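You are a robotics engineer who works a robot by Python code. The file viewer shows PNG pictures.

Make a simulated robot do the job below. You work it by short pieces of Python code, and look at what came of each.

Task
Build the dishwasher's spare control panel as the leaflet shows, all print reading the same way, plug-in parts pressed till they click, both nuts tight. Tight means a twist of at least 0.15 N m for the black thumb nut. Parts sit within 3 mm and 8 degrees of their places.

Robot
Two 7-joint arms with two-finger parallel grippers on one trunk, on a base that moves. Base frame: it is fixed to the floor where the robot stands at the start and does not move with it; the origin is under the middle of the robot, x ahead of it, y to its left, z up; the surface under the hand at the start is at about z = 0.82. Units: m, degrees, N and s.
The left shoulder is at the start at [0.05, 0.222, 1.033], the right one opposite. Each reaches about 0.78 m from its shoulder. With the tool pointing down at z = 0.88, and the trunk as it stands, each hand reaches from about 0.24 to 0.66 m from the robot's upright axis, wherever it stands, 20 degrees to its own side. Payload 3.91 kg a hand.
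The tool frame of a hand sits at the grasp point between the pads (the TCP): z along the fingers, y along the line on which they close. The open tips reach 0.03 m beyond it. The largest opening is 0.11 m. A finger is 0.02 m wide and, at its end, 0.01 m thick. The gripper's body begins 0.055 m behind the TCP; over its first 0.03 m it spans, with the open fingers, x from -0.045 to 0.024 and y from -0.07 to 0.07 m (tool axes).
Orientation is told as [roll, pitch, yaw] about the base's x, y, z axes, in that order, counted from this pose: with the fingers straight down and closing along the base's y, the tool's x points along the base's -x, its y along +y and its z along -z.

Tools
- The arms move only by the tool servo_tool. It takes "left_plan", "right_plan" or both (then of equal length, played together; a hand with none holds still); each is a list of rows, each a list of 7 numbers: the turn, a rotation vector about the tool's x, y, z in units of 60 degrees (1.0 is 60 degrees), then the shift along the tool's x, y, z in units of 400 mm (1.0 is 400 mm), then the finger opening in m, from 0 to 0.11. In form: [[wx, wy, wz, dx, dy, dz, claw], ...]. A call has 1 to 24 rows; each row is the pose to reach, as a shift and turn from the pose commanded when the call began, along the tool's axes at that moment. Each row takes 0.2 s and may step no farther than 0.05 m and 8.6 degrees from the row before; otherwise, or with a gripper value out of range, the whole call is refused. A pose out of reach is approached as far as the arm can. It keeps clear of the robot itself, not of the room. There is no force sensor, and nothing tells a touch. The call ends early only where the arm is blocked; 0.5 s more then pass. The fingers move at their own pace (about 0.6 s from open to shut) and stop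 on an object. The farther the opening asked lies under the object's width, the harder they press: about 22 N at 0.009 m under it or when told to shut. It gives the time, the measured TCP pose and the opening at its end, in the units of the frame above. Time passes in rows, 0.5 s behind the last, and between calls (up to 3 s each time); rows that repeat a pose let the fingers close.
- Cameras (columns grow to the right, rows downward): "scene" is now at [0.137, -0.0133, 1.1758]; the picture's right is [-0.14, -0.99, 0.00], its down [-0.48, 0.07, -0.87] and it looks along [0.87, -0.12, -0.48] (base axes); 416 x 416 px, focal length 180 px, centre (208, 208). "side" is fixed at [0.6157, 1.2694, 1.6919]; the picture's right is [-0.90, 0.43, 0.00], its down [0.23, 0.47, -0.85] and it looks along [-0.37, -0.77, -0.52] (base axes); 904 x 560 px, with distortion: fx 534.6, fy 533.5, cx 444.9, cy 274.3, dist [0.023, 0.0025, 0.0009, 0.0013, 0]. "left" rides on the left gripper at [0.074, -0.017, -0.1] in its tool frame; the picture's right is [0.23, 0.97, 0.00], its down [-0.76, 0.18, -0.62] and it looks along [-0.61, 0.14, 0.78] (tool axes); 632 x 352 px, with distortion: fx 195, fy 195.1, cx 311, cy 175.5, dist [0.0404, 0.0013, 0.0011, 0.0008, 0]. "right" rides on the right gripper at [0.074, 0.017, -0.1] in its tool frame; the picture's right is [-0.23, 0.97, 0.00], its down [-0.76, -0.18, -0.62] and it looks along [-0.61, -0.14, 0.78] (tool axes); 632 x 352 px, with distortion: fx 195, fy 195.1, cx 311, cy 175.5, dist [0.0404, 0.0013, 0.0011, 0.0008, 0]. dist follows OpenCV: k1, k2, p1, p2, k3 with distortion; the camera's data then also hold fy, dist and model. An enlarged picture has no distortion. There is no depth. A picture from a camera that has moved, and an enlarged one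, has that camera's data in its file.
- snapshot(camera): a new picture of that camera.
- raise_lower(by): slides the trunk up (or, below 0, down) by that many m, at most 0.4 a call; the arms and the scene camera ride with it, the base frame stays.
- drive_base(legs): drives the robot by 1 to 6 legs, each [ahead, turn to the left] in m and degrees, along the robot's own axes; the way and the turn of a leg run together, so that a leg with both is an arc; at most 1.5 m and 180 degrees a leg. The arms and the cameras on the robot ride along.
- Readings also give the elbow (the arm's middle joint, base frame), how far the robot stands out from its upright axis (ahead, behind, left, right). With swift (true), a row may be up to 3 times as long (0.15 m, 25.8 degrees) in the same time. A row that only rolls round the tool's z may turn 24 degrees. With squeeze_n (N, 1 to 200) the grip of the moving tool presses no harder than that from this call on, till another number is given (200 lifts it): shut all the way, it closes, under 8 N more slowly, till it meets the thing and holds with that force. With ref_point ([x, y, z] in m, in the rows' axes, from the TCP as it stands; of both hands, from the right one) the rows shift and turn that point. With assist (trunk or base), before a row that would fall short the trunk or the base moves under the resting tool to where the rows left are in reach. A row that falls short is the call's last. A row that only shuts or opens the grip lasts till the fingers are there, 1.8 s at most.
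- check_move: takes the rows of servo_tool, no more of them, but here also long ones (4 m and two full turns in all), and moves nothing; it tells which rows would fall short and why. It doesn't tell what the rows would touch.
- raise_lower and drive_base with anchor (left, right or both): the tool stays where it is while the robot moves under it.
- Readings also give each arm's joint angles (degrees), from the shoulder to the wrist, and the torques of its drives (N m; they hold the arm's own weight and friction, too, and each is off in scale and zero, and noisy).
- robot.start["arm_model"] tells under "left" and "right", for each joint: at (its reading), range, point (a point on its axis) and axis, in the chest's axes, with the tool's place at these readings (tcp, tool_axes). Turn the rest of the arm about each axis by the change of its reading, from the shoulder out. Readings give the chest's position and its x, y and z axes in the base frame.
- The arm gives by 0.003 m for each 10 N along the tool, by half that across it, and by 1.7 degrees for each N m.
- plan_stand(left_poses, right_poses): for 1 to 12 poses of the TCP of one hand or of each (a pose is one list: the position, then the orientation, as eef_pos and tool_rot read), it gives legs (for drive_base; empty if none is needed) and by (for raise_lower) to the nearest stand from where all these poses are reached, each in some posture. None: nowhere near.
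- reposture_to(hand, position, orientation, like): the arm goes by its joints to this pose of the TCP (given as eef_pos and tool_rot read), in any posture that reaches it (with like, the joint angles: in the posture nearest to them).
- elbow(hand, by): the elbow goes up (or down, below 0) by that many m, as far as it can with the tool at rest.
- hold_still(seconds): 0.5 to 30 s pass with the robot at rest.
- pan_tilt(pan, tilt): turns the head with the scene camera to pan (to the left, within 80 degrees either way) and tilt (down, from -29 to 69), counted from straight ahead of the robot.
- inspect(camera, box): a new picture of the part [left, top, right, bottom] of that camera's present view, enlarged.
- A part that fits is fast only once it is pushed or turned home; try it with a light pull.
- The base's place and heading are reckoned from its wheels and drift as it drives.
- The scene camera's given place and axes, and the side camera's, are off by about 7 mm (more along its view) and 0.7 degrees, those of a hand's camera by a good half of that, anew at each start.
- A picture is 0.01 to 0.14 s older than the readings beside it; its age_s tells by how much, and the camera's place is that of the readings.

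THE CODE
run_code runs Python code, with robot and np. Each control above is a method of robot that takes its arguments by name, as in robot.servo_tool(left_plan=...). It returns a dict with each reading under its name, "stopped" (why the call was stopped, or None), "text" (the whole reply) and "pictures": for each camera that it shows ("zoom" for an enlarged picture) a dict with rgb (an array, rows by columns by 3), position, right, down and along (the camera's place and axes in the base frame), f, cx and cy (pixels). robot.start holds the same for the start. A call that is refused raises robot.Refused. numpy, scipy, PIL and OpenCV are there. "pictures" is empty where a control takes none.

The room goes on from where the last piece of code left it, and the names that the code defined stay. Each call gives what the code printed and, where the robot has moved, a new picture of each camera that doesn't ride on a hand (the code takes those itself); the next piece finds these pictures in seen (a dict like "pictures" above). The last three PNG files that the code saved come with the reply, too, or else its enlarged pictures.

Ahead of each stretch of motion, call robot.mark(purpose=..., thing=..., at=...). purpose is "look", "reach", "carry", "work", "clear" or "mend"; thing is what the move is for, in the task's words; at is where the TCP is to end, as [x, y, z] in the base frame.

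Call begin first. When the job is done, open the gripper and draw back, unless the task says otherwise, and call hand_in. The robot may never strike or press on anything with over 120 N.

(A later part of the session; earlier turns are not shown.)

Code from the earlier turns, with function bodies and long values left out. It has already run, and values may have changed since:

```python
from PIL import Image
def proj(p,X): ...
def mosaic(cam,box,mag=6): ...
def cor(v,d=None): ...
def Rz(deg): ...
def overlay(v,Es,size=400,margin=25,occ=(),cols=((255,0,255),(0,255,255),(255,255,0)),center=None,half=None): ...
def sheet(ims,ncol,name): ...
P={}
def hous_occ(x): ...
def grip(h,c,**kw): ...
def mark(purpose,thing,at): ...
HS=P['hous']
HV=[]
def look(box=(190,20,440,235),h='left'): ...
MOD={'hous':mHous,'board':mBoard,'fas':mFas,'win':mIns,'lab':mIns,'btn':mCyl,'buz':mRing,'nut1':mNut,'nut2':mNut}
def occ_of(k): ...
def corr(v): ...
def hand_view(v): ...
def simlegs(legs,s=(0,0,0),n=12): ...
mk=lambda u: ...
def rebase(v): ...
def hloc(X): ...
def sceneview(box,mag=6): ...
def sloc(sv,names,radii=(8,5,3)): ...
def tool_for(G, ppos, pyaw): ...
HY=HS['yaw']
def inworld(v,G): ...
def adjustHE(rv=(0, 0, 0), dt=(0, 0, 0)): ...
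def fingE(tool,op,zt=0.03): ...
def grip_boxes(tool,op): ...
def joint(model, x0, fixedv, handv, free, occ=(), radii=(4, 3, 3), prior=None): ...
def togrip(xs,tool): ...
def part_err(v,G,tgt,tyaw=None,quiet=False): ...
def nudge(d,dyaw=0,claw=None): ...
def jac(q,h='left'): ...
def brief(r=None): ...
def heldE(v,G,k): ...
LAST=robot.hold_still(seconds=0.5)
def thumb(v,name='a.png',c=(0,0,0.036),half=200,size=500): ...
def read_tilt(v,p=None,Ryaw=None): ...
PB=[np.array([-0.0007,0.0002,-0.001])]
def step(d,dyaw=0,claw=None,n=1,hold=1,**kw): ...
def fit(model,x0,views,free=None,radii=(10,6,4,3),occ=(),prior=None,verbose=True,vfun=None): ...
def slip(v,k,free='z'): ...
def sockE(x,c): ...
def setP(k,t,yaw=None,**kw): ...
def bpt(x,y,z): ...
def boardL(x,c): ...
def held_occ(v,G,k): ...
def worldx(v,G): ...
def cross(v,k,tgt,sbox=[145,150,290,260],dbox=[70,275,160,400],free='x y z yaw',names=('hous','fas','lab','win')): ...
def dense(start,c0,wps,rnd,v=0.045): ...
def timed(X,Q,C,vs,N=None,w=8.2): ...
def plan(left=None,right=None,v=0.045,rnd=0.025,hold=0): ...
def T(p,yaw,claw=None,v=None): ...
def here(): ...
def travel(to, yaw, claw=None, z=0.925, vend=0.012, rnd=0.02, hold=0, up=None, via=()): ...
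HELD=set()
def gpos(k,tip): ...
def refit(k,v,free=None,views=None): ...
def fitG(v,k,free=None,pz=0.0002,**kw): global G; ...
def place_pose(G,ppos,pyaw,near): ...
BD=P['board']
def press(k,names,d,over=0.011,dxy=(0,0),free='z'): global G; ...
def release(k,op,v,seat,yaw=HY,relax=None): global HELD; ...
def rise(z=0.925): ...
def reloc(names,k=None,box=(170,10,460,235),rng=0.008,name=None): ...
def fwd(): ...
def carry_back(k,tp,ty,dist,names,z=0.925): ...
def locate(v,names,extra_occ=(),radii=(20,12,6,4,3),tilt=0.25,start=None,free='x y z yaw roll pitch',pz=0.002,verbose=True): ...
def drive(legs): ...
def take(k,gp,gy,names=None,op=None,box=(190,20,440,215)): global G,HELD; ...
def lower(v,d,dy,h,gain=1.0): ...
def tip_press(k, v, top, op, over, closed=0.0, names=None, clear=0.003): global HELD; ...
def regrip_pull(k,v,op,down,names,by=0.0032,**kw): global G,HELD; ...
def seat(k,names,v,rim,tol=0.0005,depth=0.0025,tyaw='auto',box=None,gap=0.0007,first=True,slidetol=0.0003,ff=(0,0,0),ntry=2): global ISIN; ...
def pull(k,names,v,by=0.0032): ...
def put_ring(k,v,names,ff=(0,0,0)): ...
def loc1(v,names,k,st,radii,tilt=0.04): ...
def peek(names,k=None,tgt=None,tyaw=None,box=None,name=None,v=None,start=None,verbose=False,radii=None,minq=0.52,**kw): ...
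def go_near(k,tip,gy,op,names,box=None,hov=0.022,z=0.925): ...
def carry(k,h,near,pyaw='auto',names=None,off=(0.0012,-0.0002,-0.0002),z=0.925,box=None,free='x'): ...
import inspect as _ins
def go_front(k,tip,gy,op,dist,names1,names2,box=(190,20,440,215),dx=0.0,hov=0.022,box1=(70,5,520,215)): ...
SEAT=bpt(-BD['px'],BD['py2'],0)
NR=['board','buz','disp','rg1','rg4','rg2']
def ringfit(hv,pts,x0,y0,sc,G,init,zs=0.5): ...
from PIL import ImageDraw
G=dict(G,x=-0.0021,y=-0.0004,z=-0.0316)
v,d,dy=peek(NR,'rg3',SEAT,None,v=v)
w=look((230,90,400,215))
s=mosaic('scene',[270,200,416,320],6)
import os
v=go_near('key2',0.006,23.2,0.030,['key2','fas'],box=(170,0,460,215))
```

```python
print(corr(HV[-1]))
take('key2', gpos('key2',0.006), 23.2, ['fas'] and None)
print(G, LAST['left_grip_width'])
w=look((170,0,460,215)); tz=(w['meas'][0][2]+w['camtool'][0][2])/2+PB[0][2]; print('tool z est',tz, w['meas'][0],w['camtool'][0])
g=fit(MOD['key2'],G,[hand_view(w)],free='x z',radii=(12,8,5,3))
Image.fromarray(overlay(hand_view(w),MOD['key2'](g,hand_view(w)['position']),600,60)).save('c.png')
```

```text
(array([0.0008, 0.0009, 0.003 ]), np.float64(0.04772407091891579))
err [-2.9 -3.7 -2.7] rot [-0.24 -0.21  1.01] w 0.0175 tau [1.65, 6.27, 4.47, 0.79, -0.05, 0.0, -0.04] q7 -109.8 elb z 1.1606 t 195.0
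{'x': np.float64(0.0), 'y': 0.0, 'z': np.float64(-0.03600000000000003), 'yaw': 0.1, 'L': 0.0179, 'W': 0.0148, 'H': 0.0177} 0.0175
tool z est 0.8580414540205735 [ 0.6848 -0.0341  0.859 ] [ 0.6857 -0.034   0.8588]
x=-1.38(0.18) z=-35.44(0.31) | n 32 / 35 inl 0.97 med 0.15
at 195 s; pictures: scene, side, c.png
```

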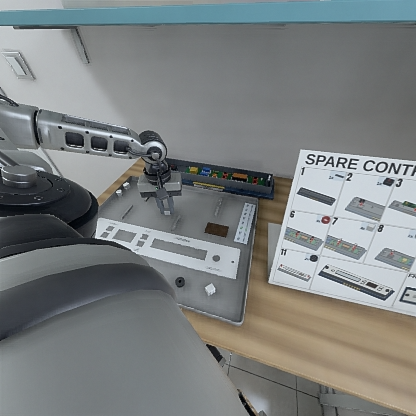

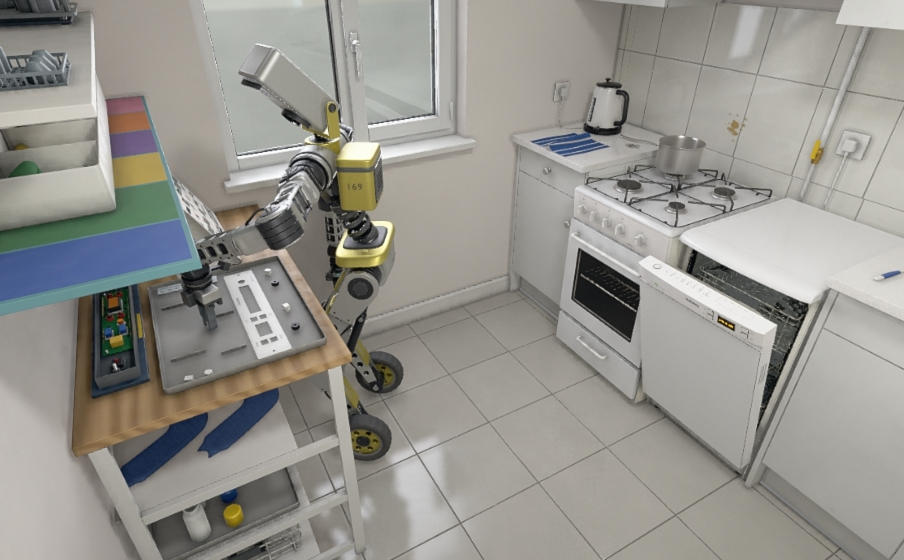

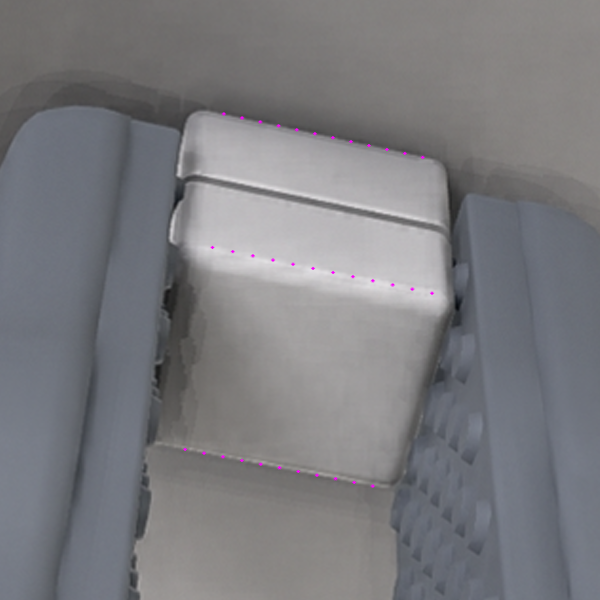

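```python
G=dict(g)
SEAT=bpt(BD['px'],BD['py2'],0.008)
NR=['hous','board','buz','disp','rg1','rg4','rg2','rg3']
v,d,dy=carry('key2',0.016,3.4,names=NR,off=(-0.0006,-0.0005,0.0),free='x yaw')
print(G)
```

```text
err [-0.7 -0.2 -1.5] rot [-0.19 -0.11  1.36] w 0.0175 tau [11.61, 0.7, 2.95, 1.26, -0.03, -0.06, -0.03] q7 -142.2 elb z 1.0951 t 198.0
x=-1.35(0.03) yaw=0.19(0.45) | n 23 / 35 inl 1.00 med 0.30
  tool [ 0.9301 -0.2693  0.9012] [-0.29 -0.15  3.6 ] -cmd [ 0.07  0.54 -1.36] q 0.53 of 646
part minus seat (housing axes, mm) [-0.39 -0.11 14.64] yaw 0.39
{'x': np.float64(-0.001350322890633462), 'y': 0.0, 'z': np.float64(-0.03543909241025978), 'yaw': np.float64(0.1910257570196727), 'L': 0.0179, 'W': 0.0148, 'H': 0.0177}
at 198 s; pictures: scene, side, b.png
```

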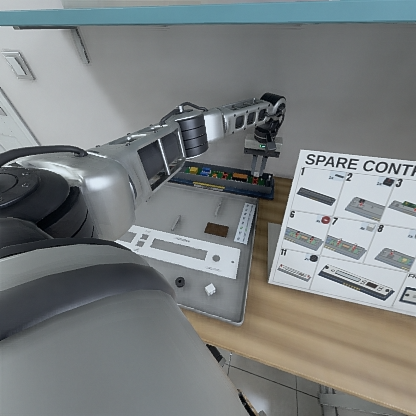

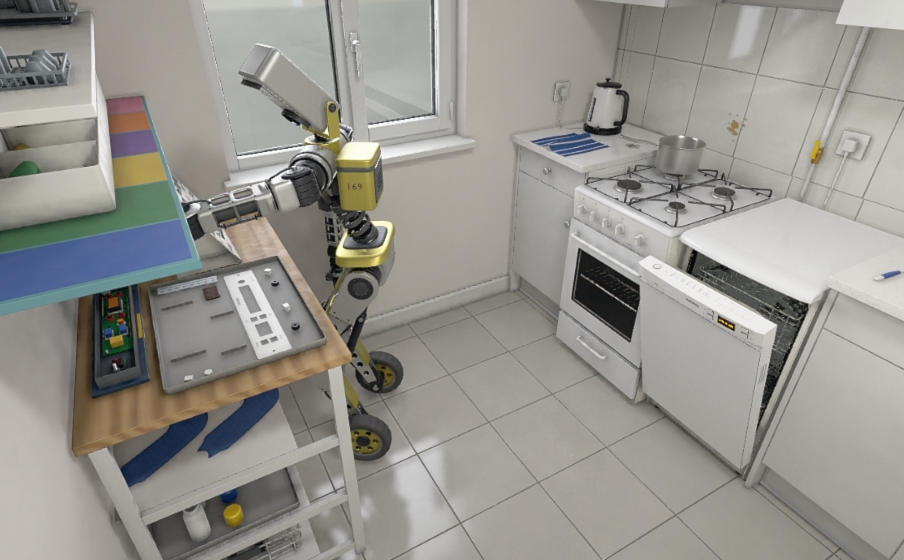

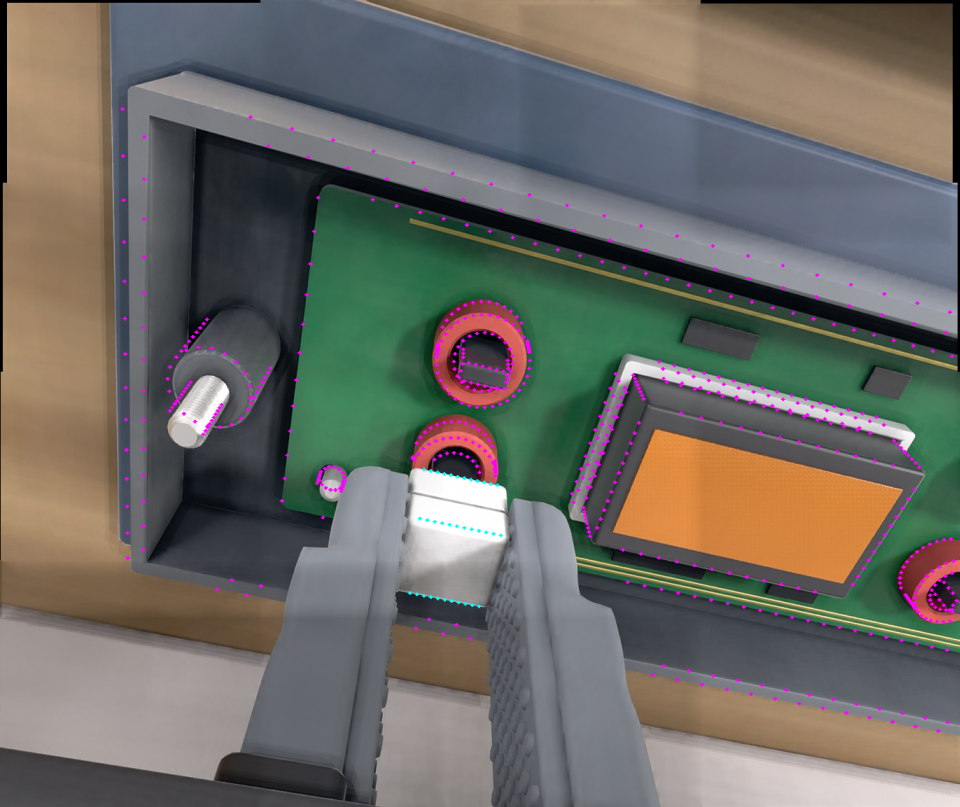

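```python
for nm in (['board'],['board','disp'],['hous']):
    print(nm); peek(nm,'key2',SEAT,HY,v=dict(v),start=v['tool'],radii=(8,5,3))
s1=sceneview([200,150,290,205]); s1=sloc(s1,['hous','board','disp','rg1','rg2','rg4','rg3','buz'],radii=(8,5,3))
xw=worldx(v,G); hb=grip_boxes(v['tool'],v['open'])
xs=fit(MOD['key2'],xw,[s1,v],free='x y z',radii=(4,3),occ=hb+hous_occ(HS)); print((Rz(-HY)@(np.array([xs['x'],xs['y'],xs['z']])-SEAT))*1000)
s2=cor(mosaic('side',[80,265,150,335]))
sheet([overlay(s1,np.r_[MOD['key2'](xw,s1['position']),MOD['board'](P['board'],s1['position'])[:0]],600,45),np.array(Image.fromarray(s2['rgb']).resize((600,600),Image.BICUBIC))],2,'c.png')
```

```text
['board']
  tool [ 0.9302 -0.2693  0.901 ] [-0.27 -0.18  3.64] -cmd [ 0.19  0.52 -1.5 ] q 0.75 of 190
part minus seat (housing axes, mm) [-0.26 -0.13 14.5 ] yaw 0.43
['board', 'disp']
  tool [ 0.9302 -0.2693  0.9008] [-0.3  -0.2   3.62] -cmd [ 0.18  0.58 -1.69] q 0.67 of 286
part minus seat (housing axes, mm) [-0.26 -0.09 14.3 ] yaw 0.41
['hous']
  tool [ 0.9297 -0.2699  0.9016] [-0.26 -0.17  3.67] -cmd [-0.3  -0.04 -0.89] q 0.79 of 171
part minus seat (housing axes, mm) [-0.79 -0.66 15.11] yaw 0.46
x=-2.62(0.60) y=4.75(1.44) z=-1.54(0.81) yaw=-0.55(0.10) roll=0.10(0.07) pitch=-0.28(0.08) | n 1016 / 1029 inl 0.76 med 0.51
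x=928.89(0.13) y=-269.84(0.51) z=865.64(0.21) | n 61 / 73 inl 0.87 med 0.62
[-0.3681 -0.3694 14.5548]
at 198 s; pictures: a.png, c.png
```

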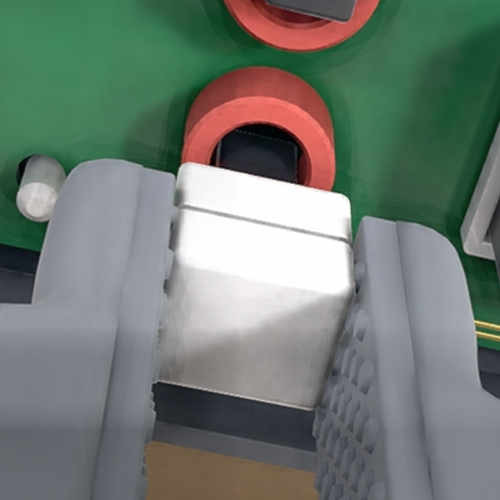

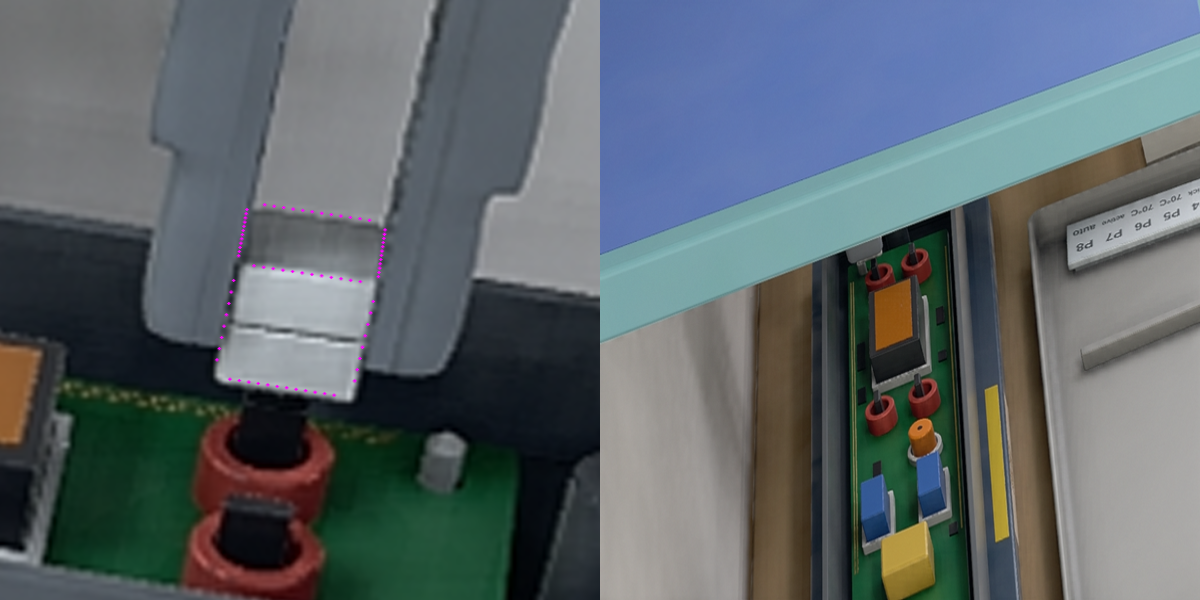

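```python
NK=['board','disp']
v,d,dy=peek(NK,'key2',SEAT,HY,v=dict(v))
v,d,dy=seat('key2',NK,v,0.0068,tol=(0.0005,0.0005),depth=0.003)
```

```text
tool [ 0.9302 -0.2693  0.9008] [-0.25 -0.16  3.63] -cmd [ 0.22  0.53 -1.73] q 0.67 of 286
part minus seat (housing axes, mm) [-0.25 -0.11 14.27] yaw 0.42
err [-0.4  1.6 -0.4] rot [-0.19 -0.21  1.08] w 0.0175 tau [11.49, 2.19, 2.88, 1.72, -0.16, -0.07, 0.09] q7 -142.8 elb z 1.0899 t 199.0
  tool [ 0.9299 -0.2687  0.8945] [-0.29 -0.18  3.12] -cmd [-0.34  1.01 -1.23] q 0.68 of 276
part minus seat (housing axes, mm) [-0.51  0.49  8.  ] yaw -0.09
err [0.9 2.1 0.9] rot [-0.19 -0.11  1.18] w 0.0175 tau [11.56, 0.93, 2.97, 1.63, -0.06, 0.0, 0.03] q7 -143.1 elb z 1.094 t 199.7
  tool [ 0.931  -0.2682  0.8955] [-0.21 -0.18  3.19] -cmd [ 0.22  1.94 -0.23] q 0.67 of 278
part minus seat (housing axes, mm) [0.56 0.99 9.  ] yaw -0.02
err [1.8 1.8 0.7] rot [-0.19 -0.11  1.18] w 0.0175 tau [10.59, 1.13, 2.49, 1.65, 0.04, -0.01, 0.03] q7 -143.3 elb z 1.0933 t 200.4
  tool [ 0.9313 -0.2692  0.8946] [-0.2  -0.17  3.21] -cmd [1.06 1.93 0.31] q 0.66 of 275
part minus seat (housing axes, mm) [0.88 0.04 8.04] yaw -0.0
err [-0.3  0.9 -0.1] rot [-0.09 -0.11  1.18] w 0.0175 tau [11.62, -0.18, 2.95, 1.96, 0.27, -0.34, 0.09] q7 -143.3 elb z 1.0889 t 201.1
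  tool [ 0.9302 -0.2697  0.8889] [-0.06 -0.19  3.06] -cmd [-0.04  1.36 -1.15] q 0.65 of 271
part minus seat (housing axes, mm) [-0.23 -0.36  2.34] yaw -0.15
IN
at 201 s; pictures: scene, side, a.png
```

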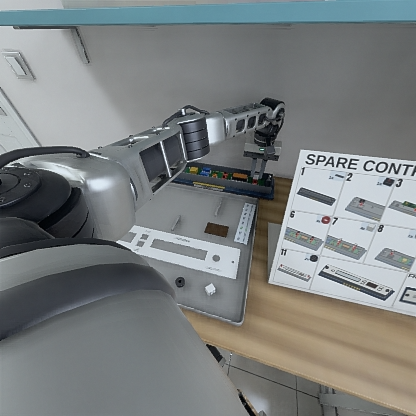

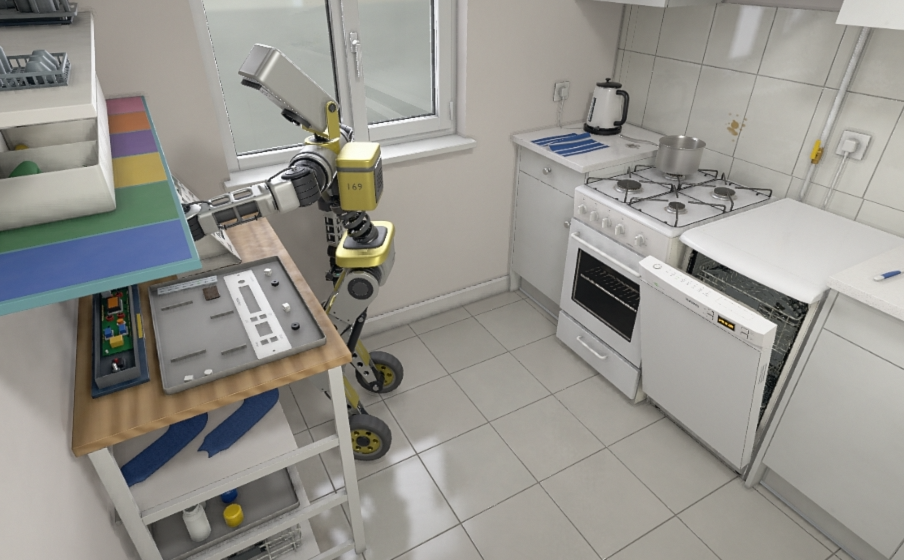

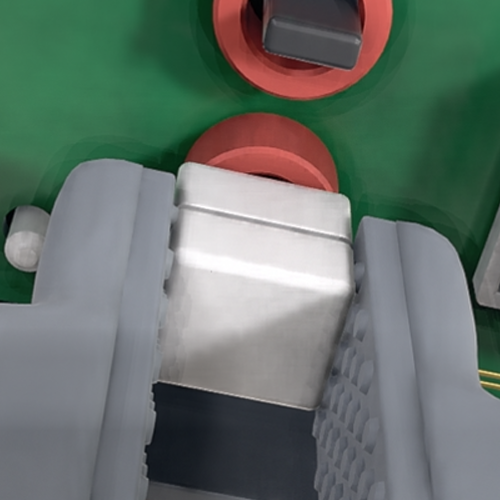

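```python
v,d,dy=press('key2',NK,d,over=0.010,free='z')
```

```text
err [1.2 1.1 9.9] rot [-0.38 -0.42  1.18] w 0.0175 tau [5.05, -1.81, 0.93, 1.23, 0.55, -0.9, 0.03] q7 -143.7 elb z 1.0885 t 202.2
in-hand change mm {'z': np.float64(0.07)}
  tool [ 0.9301 -0.2695  0.888 ] [-0.36 -0.41  2.95] -cmd [-0.2   1.54 10.36] q 0.67 of 285
part minus seat (housing axes, mm) [-0.26 -0.36  1.57] yaw -0.26
at 202 s; pictures: scene, side, a.png
```

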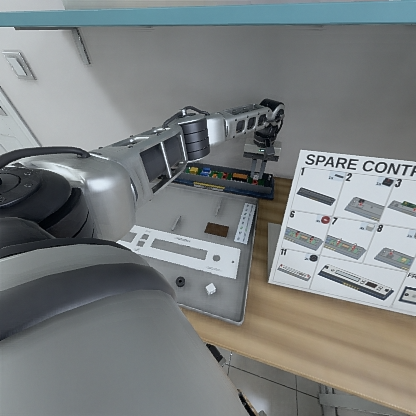

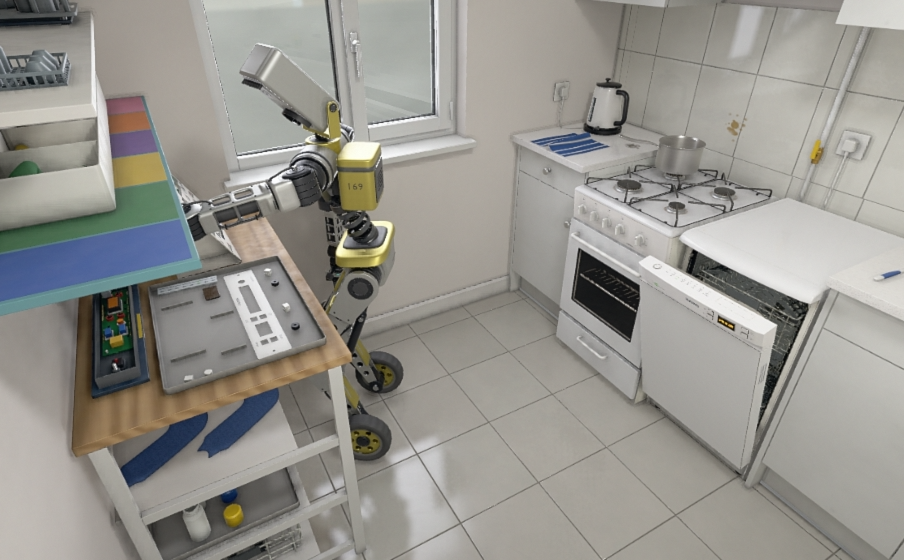

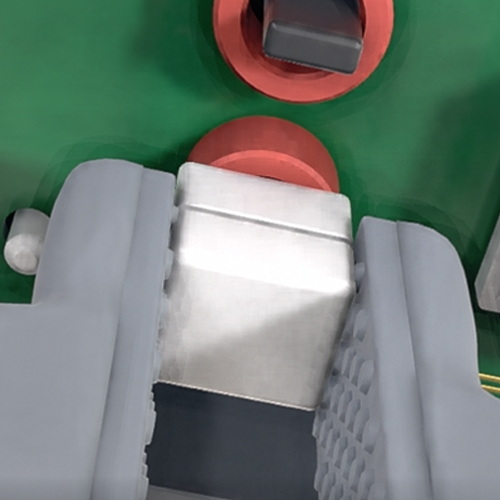

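```python
s1=sceneview([238,168,278,198]); 
im=Image.fromarray(s1['rgb']); print(im.size)
im.resize((im.size[0]*4,im.size[1]*4),Image.BICUBIC).save('c.png')
s2=cor(mosaic('side',[95,280,135,310])); im=Image.fromarray(s2['rgb']); im.resize((im.size[0]*3,im.size[1]*3),Image.BICUBIC).save('b.png')
```

```text
(420, 419)
at 202 s; pictures: c.png
```

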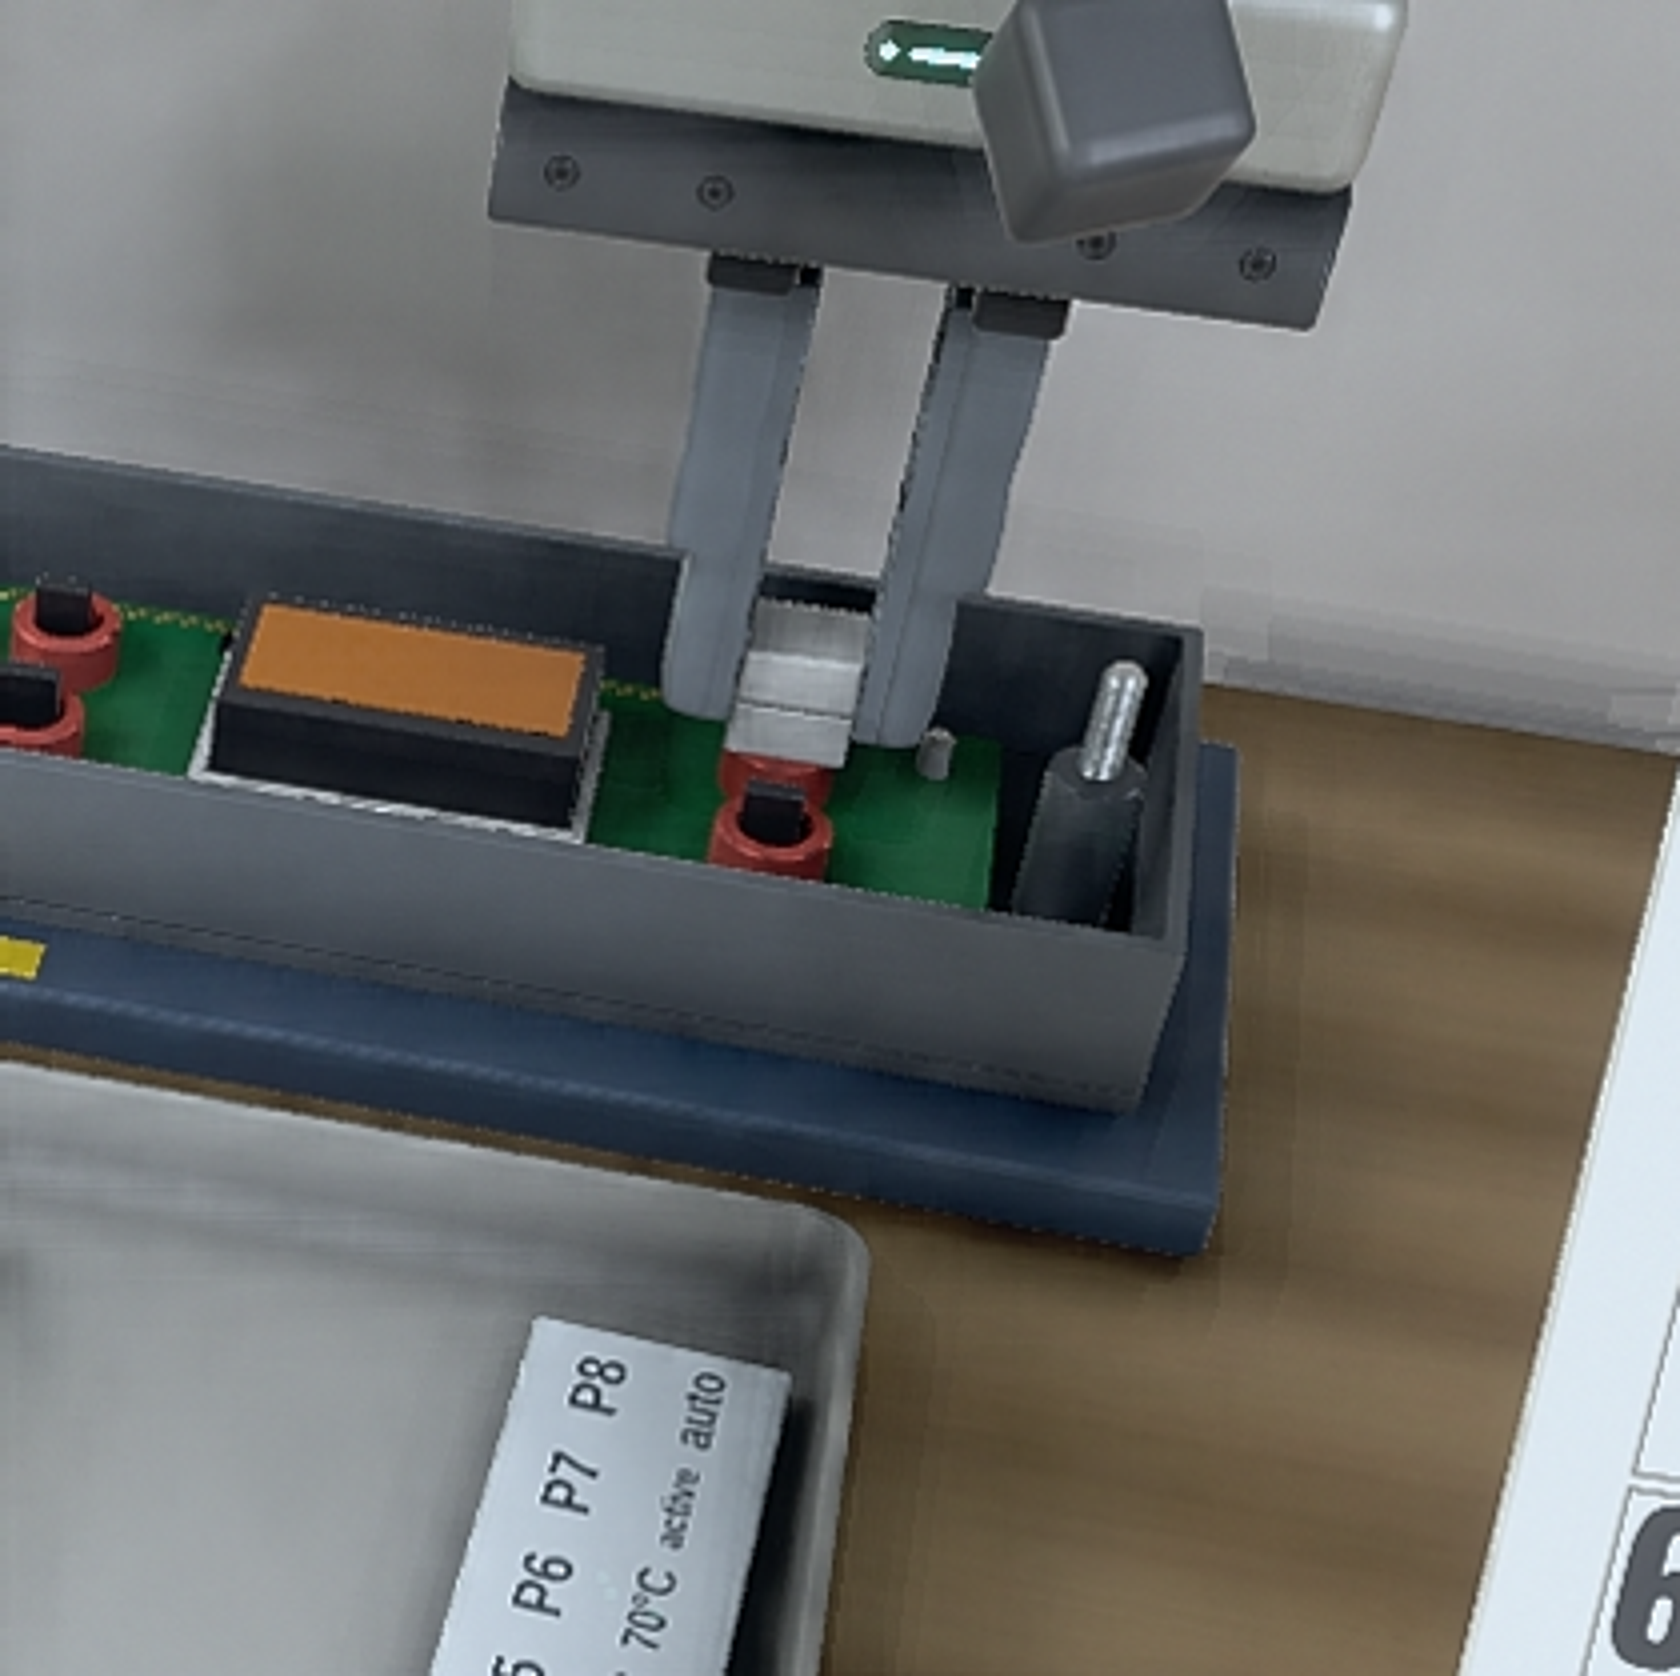

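```python
c=proj(v,np.array([SEAT]))[0]; x0,y0=int(c[0]-110),int(c[1]-280)
crop=v['rgb'][y0:y0+330,x0:x0+220]; im=Image.fromarray((255*(crop/255.)**0.75).astype(np.uint8)).resize((880,1320),Image.BICUBIC); dr=ImageDraw.Draw(im)
th=np.linspace(0,2*np.pi,61)
def circ(c,r,z): return np.c_[c[0]+r*np.cos(th),c[1]+r*np.sin(th),z+0*th]
for z,col in((0,'cyan'),(0.008,'yellow'),(0.0095,'blue')):
    for p in proj(v,circ(SEAT,0.0085,SEAT[2]-0.008+z)):
        p=(p+0.5-[x0,y0])*4; dr.ellipse([p[0]-2,p[1]-2,p[0]+2,p[1]+2],fill=col)
im.save('c.png')
s1=sloc(sceneview([200,150,290,205]),['board','disp','buz','relA','relB'],radii=(8,5,3))
for k in('rg1','rg4','rg3'):
    x=fit(MOD[k],P[k],[s1],free='x y H',radii=(4,3,2),occ=[b for j in P if j not in HELD and j!=k for b in occ_of(j)])
```

```text
Traceback (most recent call last):
  File "code34", line 11, in sloc
    E=scene_edges(names,sv['position']); oc=[b for k in P if k not in HELD for b in occ_of(k)]
  File "code29", line 32, in scene_edges
    def scene_edges(names,cam): return np.vstack([MOD[k](P[k],cam) for k in names])
                                                  ~~~~~~^^^^^^^^^^
  File "code15", line 121, in m
    t=np.array([x['x'],x['y'],x['z']]); return xf(local(x,R.T@(cam-t)),R,t)
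                                                  ~~~~~^^^^^^^^^^^^^^^
  File "code50", line 5, in boardL
    o+=[circ(x['hr'],0,(x['hx'],s*x['hy']),16) for s in(1,-1)]
        ~~~~^^^^^^^^^^^^^^^^^^^^^^^^^^^^^^^^^^
TypeError: circ() takes 3 positional arguments but 4 were given
at 202 s; pictures: c.png
```

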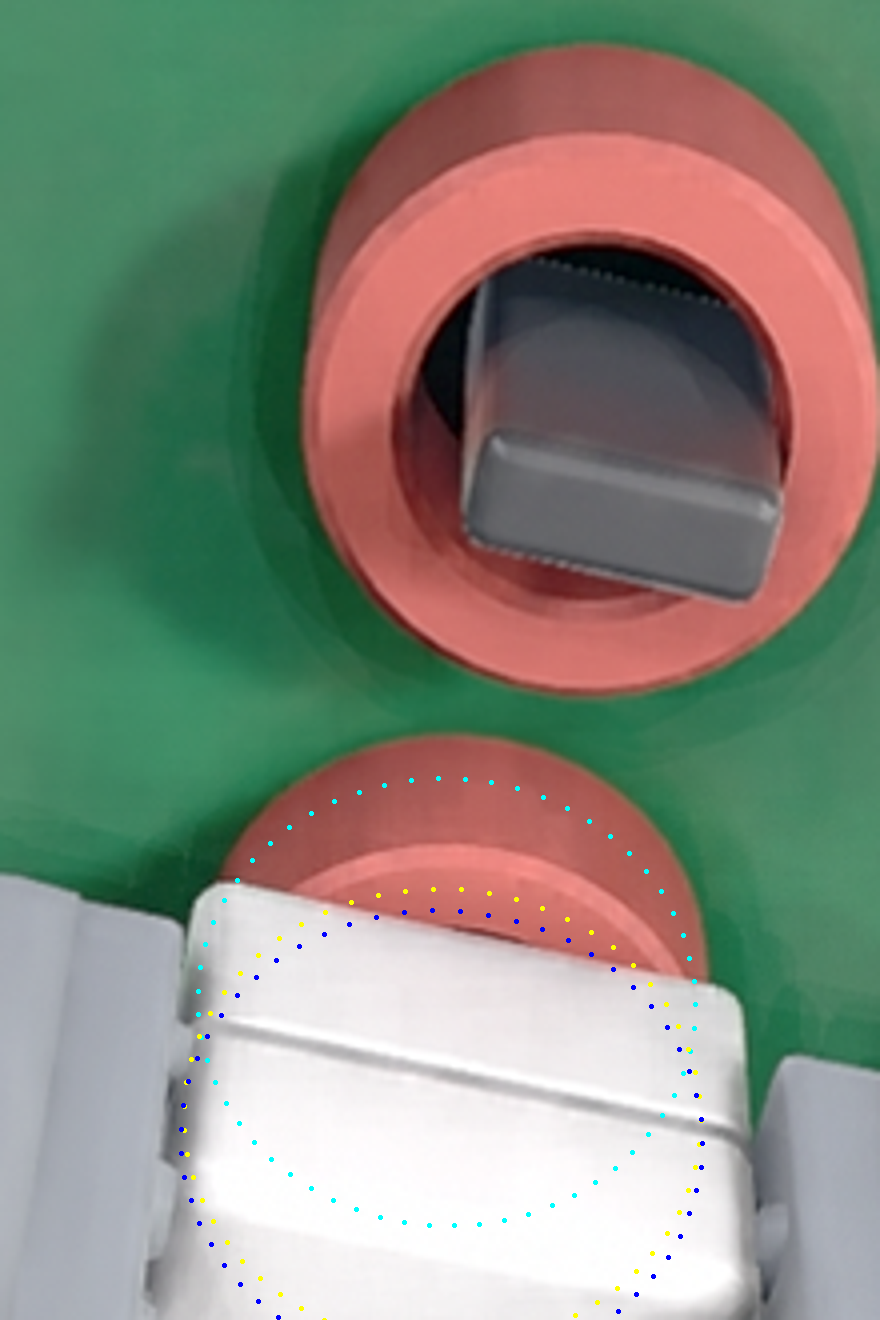

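```python
import linecache,re,ast
defs={}
for name in sorted([n for n in linecache.cache if re.fullmatch(r'code\d+',n)],key=lambda n:int(n[4:])):
    src=''.join(linecache.cache[name][2])
    try: tr=ast.parse(src)
    except Exception: continue
    for nd in tr.body:
        if isinstance(nd,ast.FunctionDef): defs.setdefault(nd.name,[]).append((name,ast.get_source_segment(src,nd)))
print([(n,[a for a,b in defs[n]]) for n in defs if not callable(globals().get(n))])
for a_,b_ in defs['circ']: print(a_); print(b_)
```

```text
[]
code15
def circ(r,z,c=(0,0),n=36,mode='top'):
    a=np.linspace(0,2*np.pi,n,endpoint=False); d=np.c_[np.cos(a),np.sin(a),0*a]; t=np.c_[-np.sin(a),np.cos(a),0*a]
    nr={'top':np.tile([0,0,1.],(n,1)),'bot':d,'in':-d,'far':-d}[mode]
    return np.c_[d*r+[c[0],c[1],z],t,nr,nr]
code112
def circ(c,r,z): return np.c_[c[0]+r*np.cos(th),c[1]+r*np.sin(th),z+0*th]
at 202 s; pictures: none, as the robot has not moved
```

```python
exec(defs['circ'][0][1])
import dis,types
def gl(co):
    o={i.argval for i in dis.get_instructions(co) if i.opname in('LOAD_GLOBAL','STORE_GLOBAL')}
    for c_ in co.co_consts:
        if isinstance(c_,types.CodeType): o|=gl(c_)
    return o
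USED={}
for n_,f_ in list(globals().items()):
    if isinstance(f_,types.FunctionType) and f_.__globals__ is globals():
        for u in gl(f_.__code__): USED.setdefault(u,[]).append(n_)
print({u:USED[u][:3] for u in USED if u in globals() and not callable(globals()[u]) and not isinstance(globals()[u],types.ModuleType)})
print(sorted(u for u in USED if callable(globals().get(u))))
for k_ in('rg1','rg2','rg3','rg4'): P[k_]['H']=0.0086
s1=sloc(sceneview([200,150,290,205]),['board','disp','buz','relA','relB'],radii=(8,5,3))
for k_ in('rg1','rg4','rg3'):
    x_=fit(MOD[k_],P[k_],[s1],free='x y H',radii=(4,3,2),occ=[b for j in P if j not in HELD and j!=k_ for b in occ_of(j)])
```

```text
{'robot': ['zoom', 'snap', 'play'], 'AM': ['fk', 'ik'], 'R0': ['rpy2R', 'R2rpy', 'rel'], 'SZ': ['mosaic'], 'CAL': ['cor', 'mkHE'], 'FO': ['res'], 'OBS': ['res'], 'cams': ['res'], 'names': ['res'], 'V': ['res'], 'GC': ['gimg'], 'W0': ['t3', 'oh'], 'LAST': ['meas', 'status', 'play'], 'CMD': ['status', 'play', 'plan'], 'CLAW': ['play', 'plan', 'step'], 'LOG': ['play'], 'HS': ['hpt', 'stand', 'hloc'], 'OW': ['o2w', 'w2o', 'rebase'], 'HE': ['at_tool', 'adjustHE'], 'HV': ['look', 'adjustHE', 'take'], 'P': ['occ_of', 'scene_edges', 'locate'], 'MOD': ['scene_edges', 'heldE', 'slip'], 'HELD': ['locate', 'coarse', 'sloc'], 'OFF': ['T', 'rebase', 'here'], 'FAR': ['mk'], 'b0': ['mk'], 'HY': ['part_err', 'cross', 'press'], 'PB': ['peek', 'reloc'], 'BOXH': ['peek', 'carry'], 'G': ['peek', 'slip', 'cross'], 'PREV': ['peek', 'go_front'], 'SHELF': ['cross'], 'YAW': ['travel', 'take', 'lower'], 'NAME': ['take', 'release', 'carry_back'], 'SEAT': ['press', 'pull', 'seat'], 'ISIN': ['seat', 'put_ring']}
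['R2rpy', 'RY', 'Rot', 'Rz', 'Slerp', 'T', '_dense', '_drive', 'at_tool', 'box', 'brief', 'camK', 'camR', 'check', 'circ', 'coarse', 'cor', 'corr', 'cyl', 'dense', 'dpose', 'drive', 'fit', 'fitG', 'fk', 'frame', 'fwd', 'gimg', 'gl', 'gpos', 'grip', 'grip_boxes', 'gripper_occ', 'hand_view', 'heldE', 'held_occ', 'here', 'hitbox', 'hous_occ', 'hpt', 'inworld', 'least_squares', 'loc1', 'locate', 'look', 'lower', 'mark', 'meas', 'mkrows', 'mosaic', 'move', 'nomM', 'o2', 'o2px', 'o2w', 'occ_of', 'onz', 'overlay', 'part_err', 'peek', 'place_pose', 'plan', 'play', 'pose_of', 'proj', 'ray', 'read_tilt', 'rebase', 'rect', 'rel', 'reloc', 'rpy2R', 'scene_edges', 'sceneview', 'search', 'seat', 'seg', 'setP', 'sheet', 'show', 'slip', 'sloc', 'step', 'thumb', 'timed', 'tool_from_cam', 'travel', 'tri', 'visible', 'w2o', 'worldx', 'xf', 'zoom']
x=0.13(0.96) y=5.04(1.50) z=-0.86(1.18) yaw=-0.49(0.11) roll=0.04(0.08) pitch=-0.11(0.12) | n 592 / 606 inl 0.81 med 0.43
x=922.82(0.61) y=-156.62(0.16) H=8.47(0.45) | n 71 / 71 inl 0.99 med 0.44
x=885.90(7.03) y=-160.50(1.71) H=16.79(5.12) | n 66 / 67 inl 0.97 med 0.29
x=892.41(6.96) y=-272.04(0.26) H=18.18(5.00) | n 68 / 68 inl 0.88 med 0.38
at 202 s; pictures: 1852_zoom.png, 1853_zoom.png
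```

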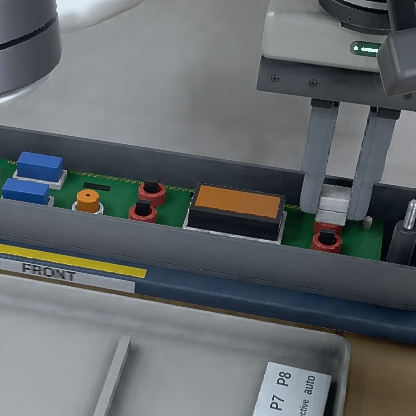

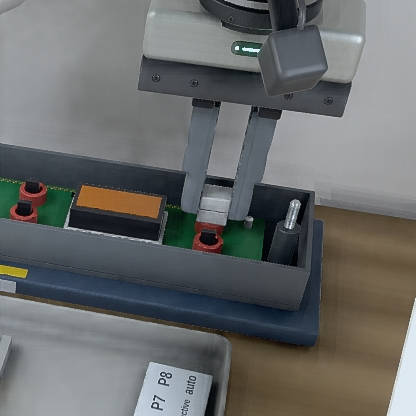

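```python
pa,pb=pull('key2',NK,v,by=0.0032)
```

```text
err [ 1.3 -0.3 -0.5] rot [-0.09 -0.2   1.18] w 0.0175 tau [12.55, 0.07, 3.46, 2.26, 0.52, -0.35, 0.05] q7 -143.4 elb z 1.0911 t 203.2
in-hand change mm {'z': np.float64(-0.08)}
start: stayed
  tool [ 0.9304 -0.2695  0.8894] [-0.38 -0.41  3.08] -cmd [ 0.12  1.57 -1.88] q 0.47 of 290
part minus seat (housing axes, mm) [ 0.07 -0.37  2.89] yaw -0.13
start: rose
  tool [ 0.93   -0.2695  0.8907] [-0.36 -0.43  2.8 ] -cmd [-0.3   1.61 -0.51] q 0.69 of 290
part minus seat (housing axes, mm) [-0.33 -0.29  4.26] yaw -0.41
at 203 s; pictures: scene, side, a.png
```

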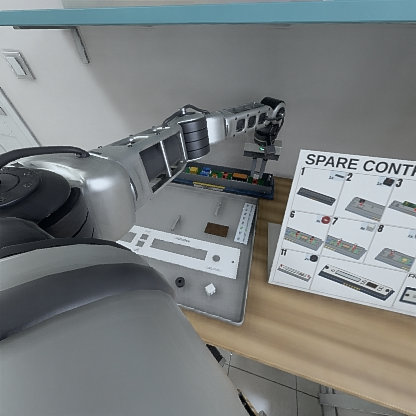

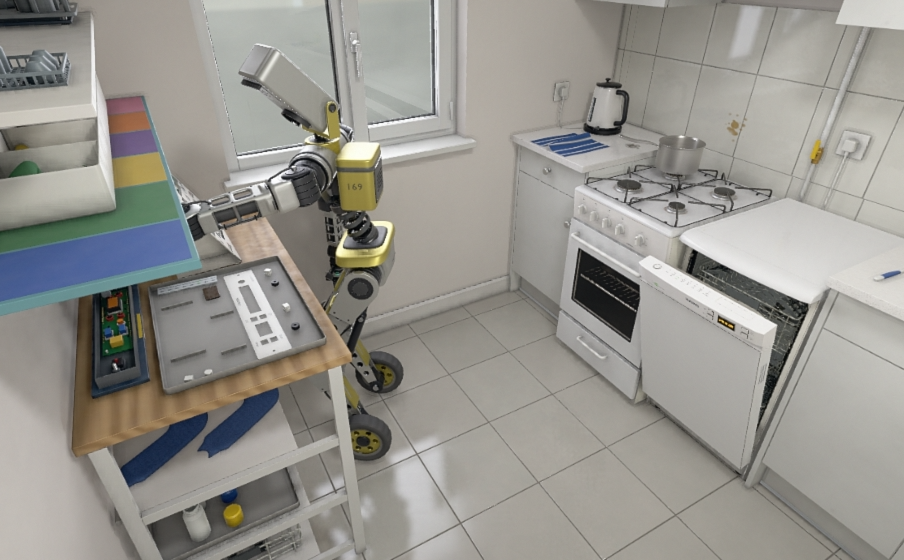

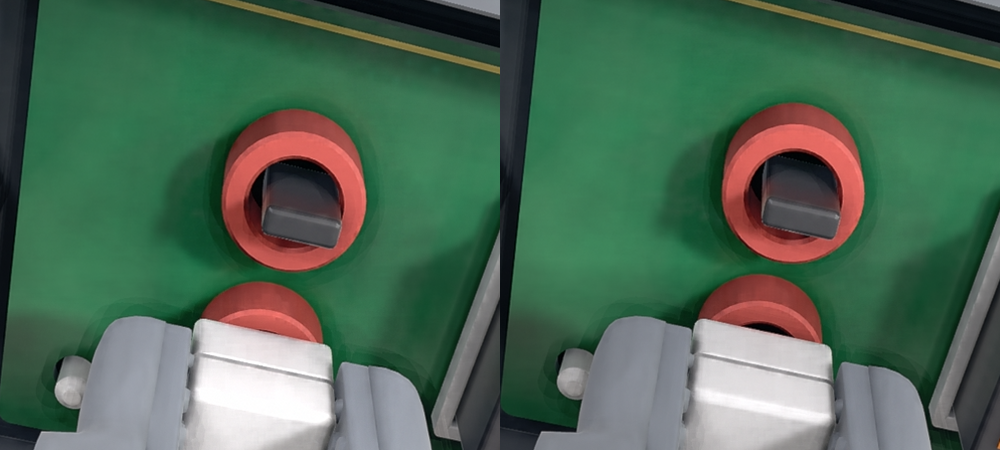

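```python
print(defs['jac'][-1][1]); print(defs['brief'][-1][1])
J_=jac('left') if len(_ins.signature(jac).parameters)==1 else None
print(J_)
```

```text
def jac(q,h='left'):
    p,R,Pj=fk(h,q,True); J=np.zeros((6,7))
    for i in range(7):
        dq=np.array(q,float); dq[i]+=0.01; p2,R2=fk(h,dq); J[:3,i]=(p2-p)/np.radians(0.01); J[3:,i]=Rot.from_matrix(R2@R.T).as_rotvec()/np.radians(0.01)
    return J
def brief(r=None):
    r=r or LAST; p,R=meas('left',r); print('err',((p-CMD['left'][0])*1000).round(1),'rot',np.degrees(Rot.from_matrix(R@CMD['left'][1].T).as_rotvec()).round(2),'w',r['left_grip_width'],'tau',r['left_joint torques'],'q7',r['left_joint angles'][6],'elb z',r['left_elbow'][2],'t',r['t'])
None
at 203 s; pictures: none, as the robot has not moved
```

```python
J_=jac(LAST['left_joint angles']); print(J_.round(3))
t_free=np.array([11.62,-0.18,2.95,1.96,0.27,-0.34,0.09]); t_p=np.array([5.05,-1.81,0.93,1.23,0.55,-0.9,0.03])
print(np.linalg.lstsq(J_[:3].T,t_p-t_free,rcond=None)[0], J_[2]@(t_p-t_free)/(J_[2]@J_[2]))
```

```text
[[ 0.243 -0.137  0.108  0.044 -0.015 -0.189  0.   ]
 [ 0.     0.583 -0.116 -0.288 -0.189  0.015 -0.   ]
 [ 0.547  0.026  0.175  0.067 -0.    -0.    -0.   ]
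 [ 0.     0.186 -0.831 -0.036 -0.997  0.078 -0.001]
 [-1.     0.    -0.533 -0.23   0.078  0.997 -0.003]
 [-0.     0.983  0.157 -0.972  0.019  0.003  1.   ]]
[  3.2135  -1.1846 -13.5871] -12.050757634936728
at 203 s; pictures: none, as the robot has not moved
```

```python
SEAT=bpt(BD['px'],BD['py2'],0.0093)
v,d,dy=pb; d,dy=part_err(v,G,SEAT,HY)
v,d,dy=press('key2',NK,d,over=0.017,free='z')
def force(t0=t_free):
    J=jac(LAST['left_joint angles']); dt=np.array(LAST['left_joint torques'])-t0; return np.linalg.lstsq(J[:3].T,dt,rcond=None)[0].round(1)
print(force())
```

```text
part minus seat (housing axes, mm) [-0.33 -0.29  2.96] yaw -0.41
err [0.3 1.3 9.5] rot [-0.17 -0.51  1.28] w 0.0176 tau [5.19, -1.93, 1.52, 1.73, 1.01, -0.96, -0.03] q7 -143.6 elb z 1.0859 t 204.5
in-hand change mm {'z': np.float64(-0.62)}
  tool [ 0.9299 -0.2696  0.8806] [-0.19 -0.5   2.97] -cmd [-0.35  1.49  9.3 ] q 0.68 of 259
part minus seat (housing axes, mm) [-0.34 -0.31 -7.81] yaw -0.24
[  2.7  -2.  -12.8]
at 205 s; pictures: scene, side, a.png
```

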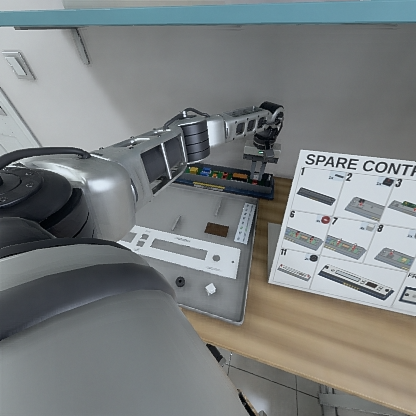

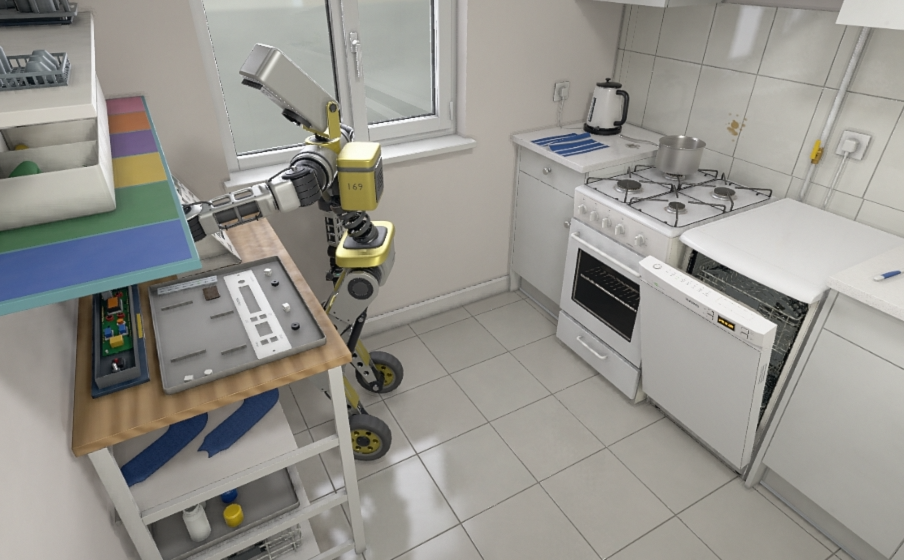

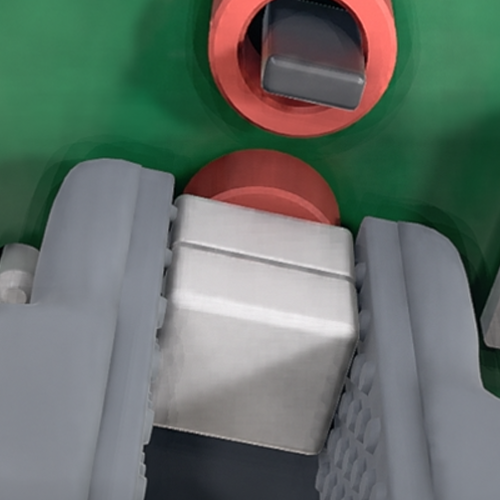

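```python
step([0,0,0.0088],n=2,hold=0); grip('left',0.021); setP('key2',SEAT,HY); HELD=set()
ktop=SEAT[2]+0.0177
mark('work','key',[v['tool'][0][0],v['tool'][0][1],ktop+0.03])
step([-0.001,0,ktop+0.0305+0.003-(v['tool'][0][2]-0.0005)],n=2,hold=0); grip('left',0.0)
step([0,0,-0.003-0.018],n=4); brief(); print(force())
v=peek(NK+['key2'],verbose=False)
```

```text
err [ 0.3  1.  18.8] rot [-0.26 -0.81  1.18] w 0.0001 tau [-0.29, -2.65, -0.87, 0.12, 0.44, -1.36, -0.05] q7 -142.7 elb z 1.0961 t 208.4
[  6.7  -1.  -24.9]
  tool [ 0.9288 -0.2697  0.9001] [-0.36 -0.78  3.14] -cmd [-0.54  1.34 17.55] q 0.66 of 310
at 208 s; pictures: scene, side, a.png
```

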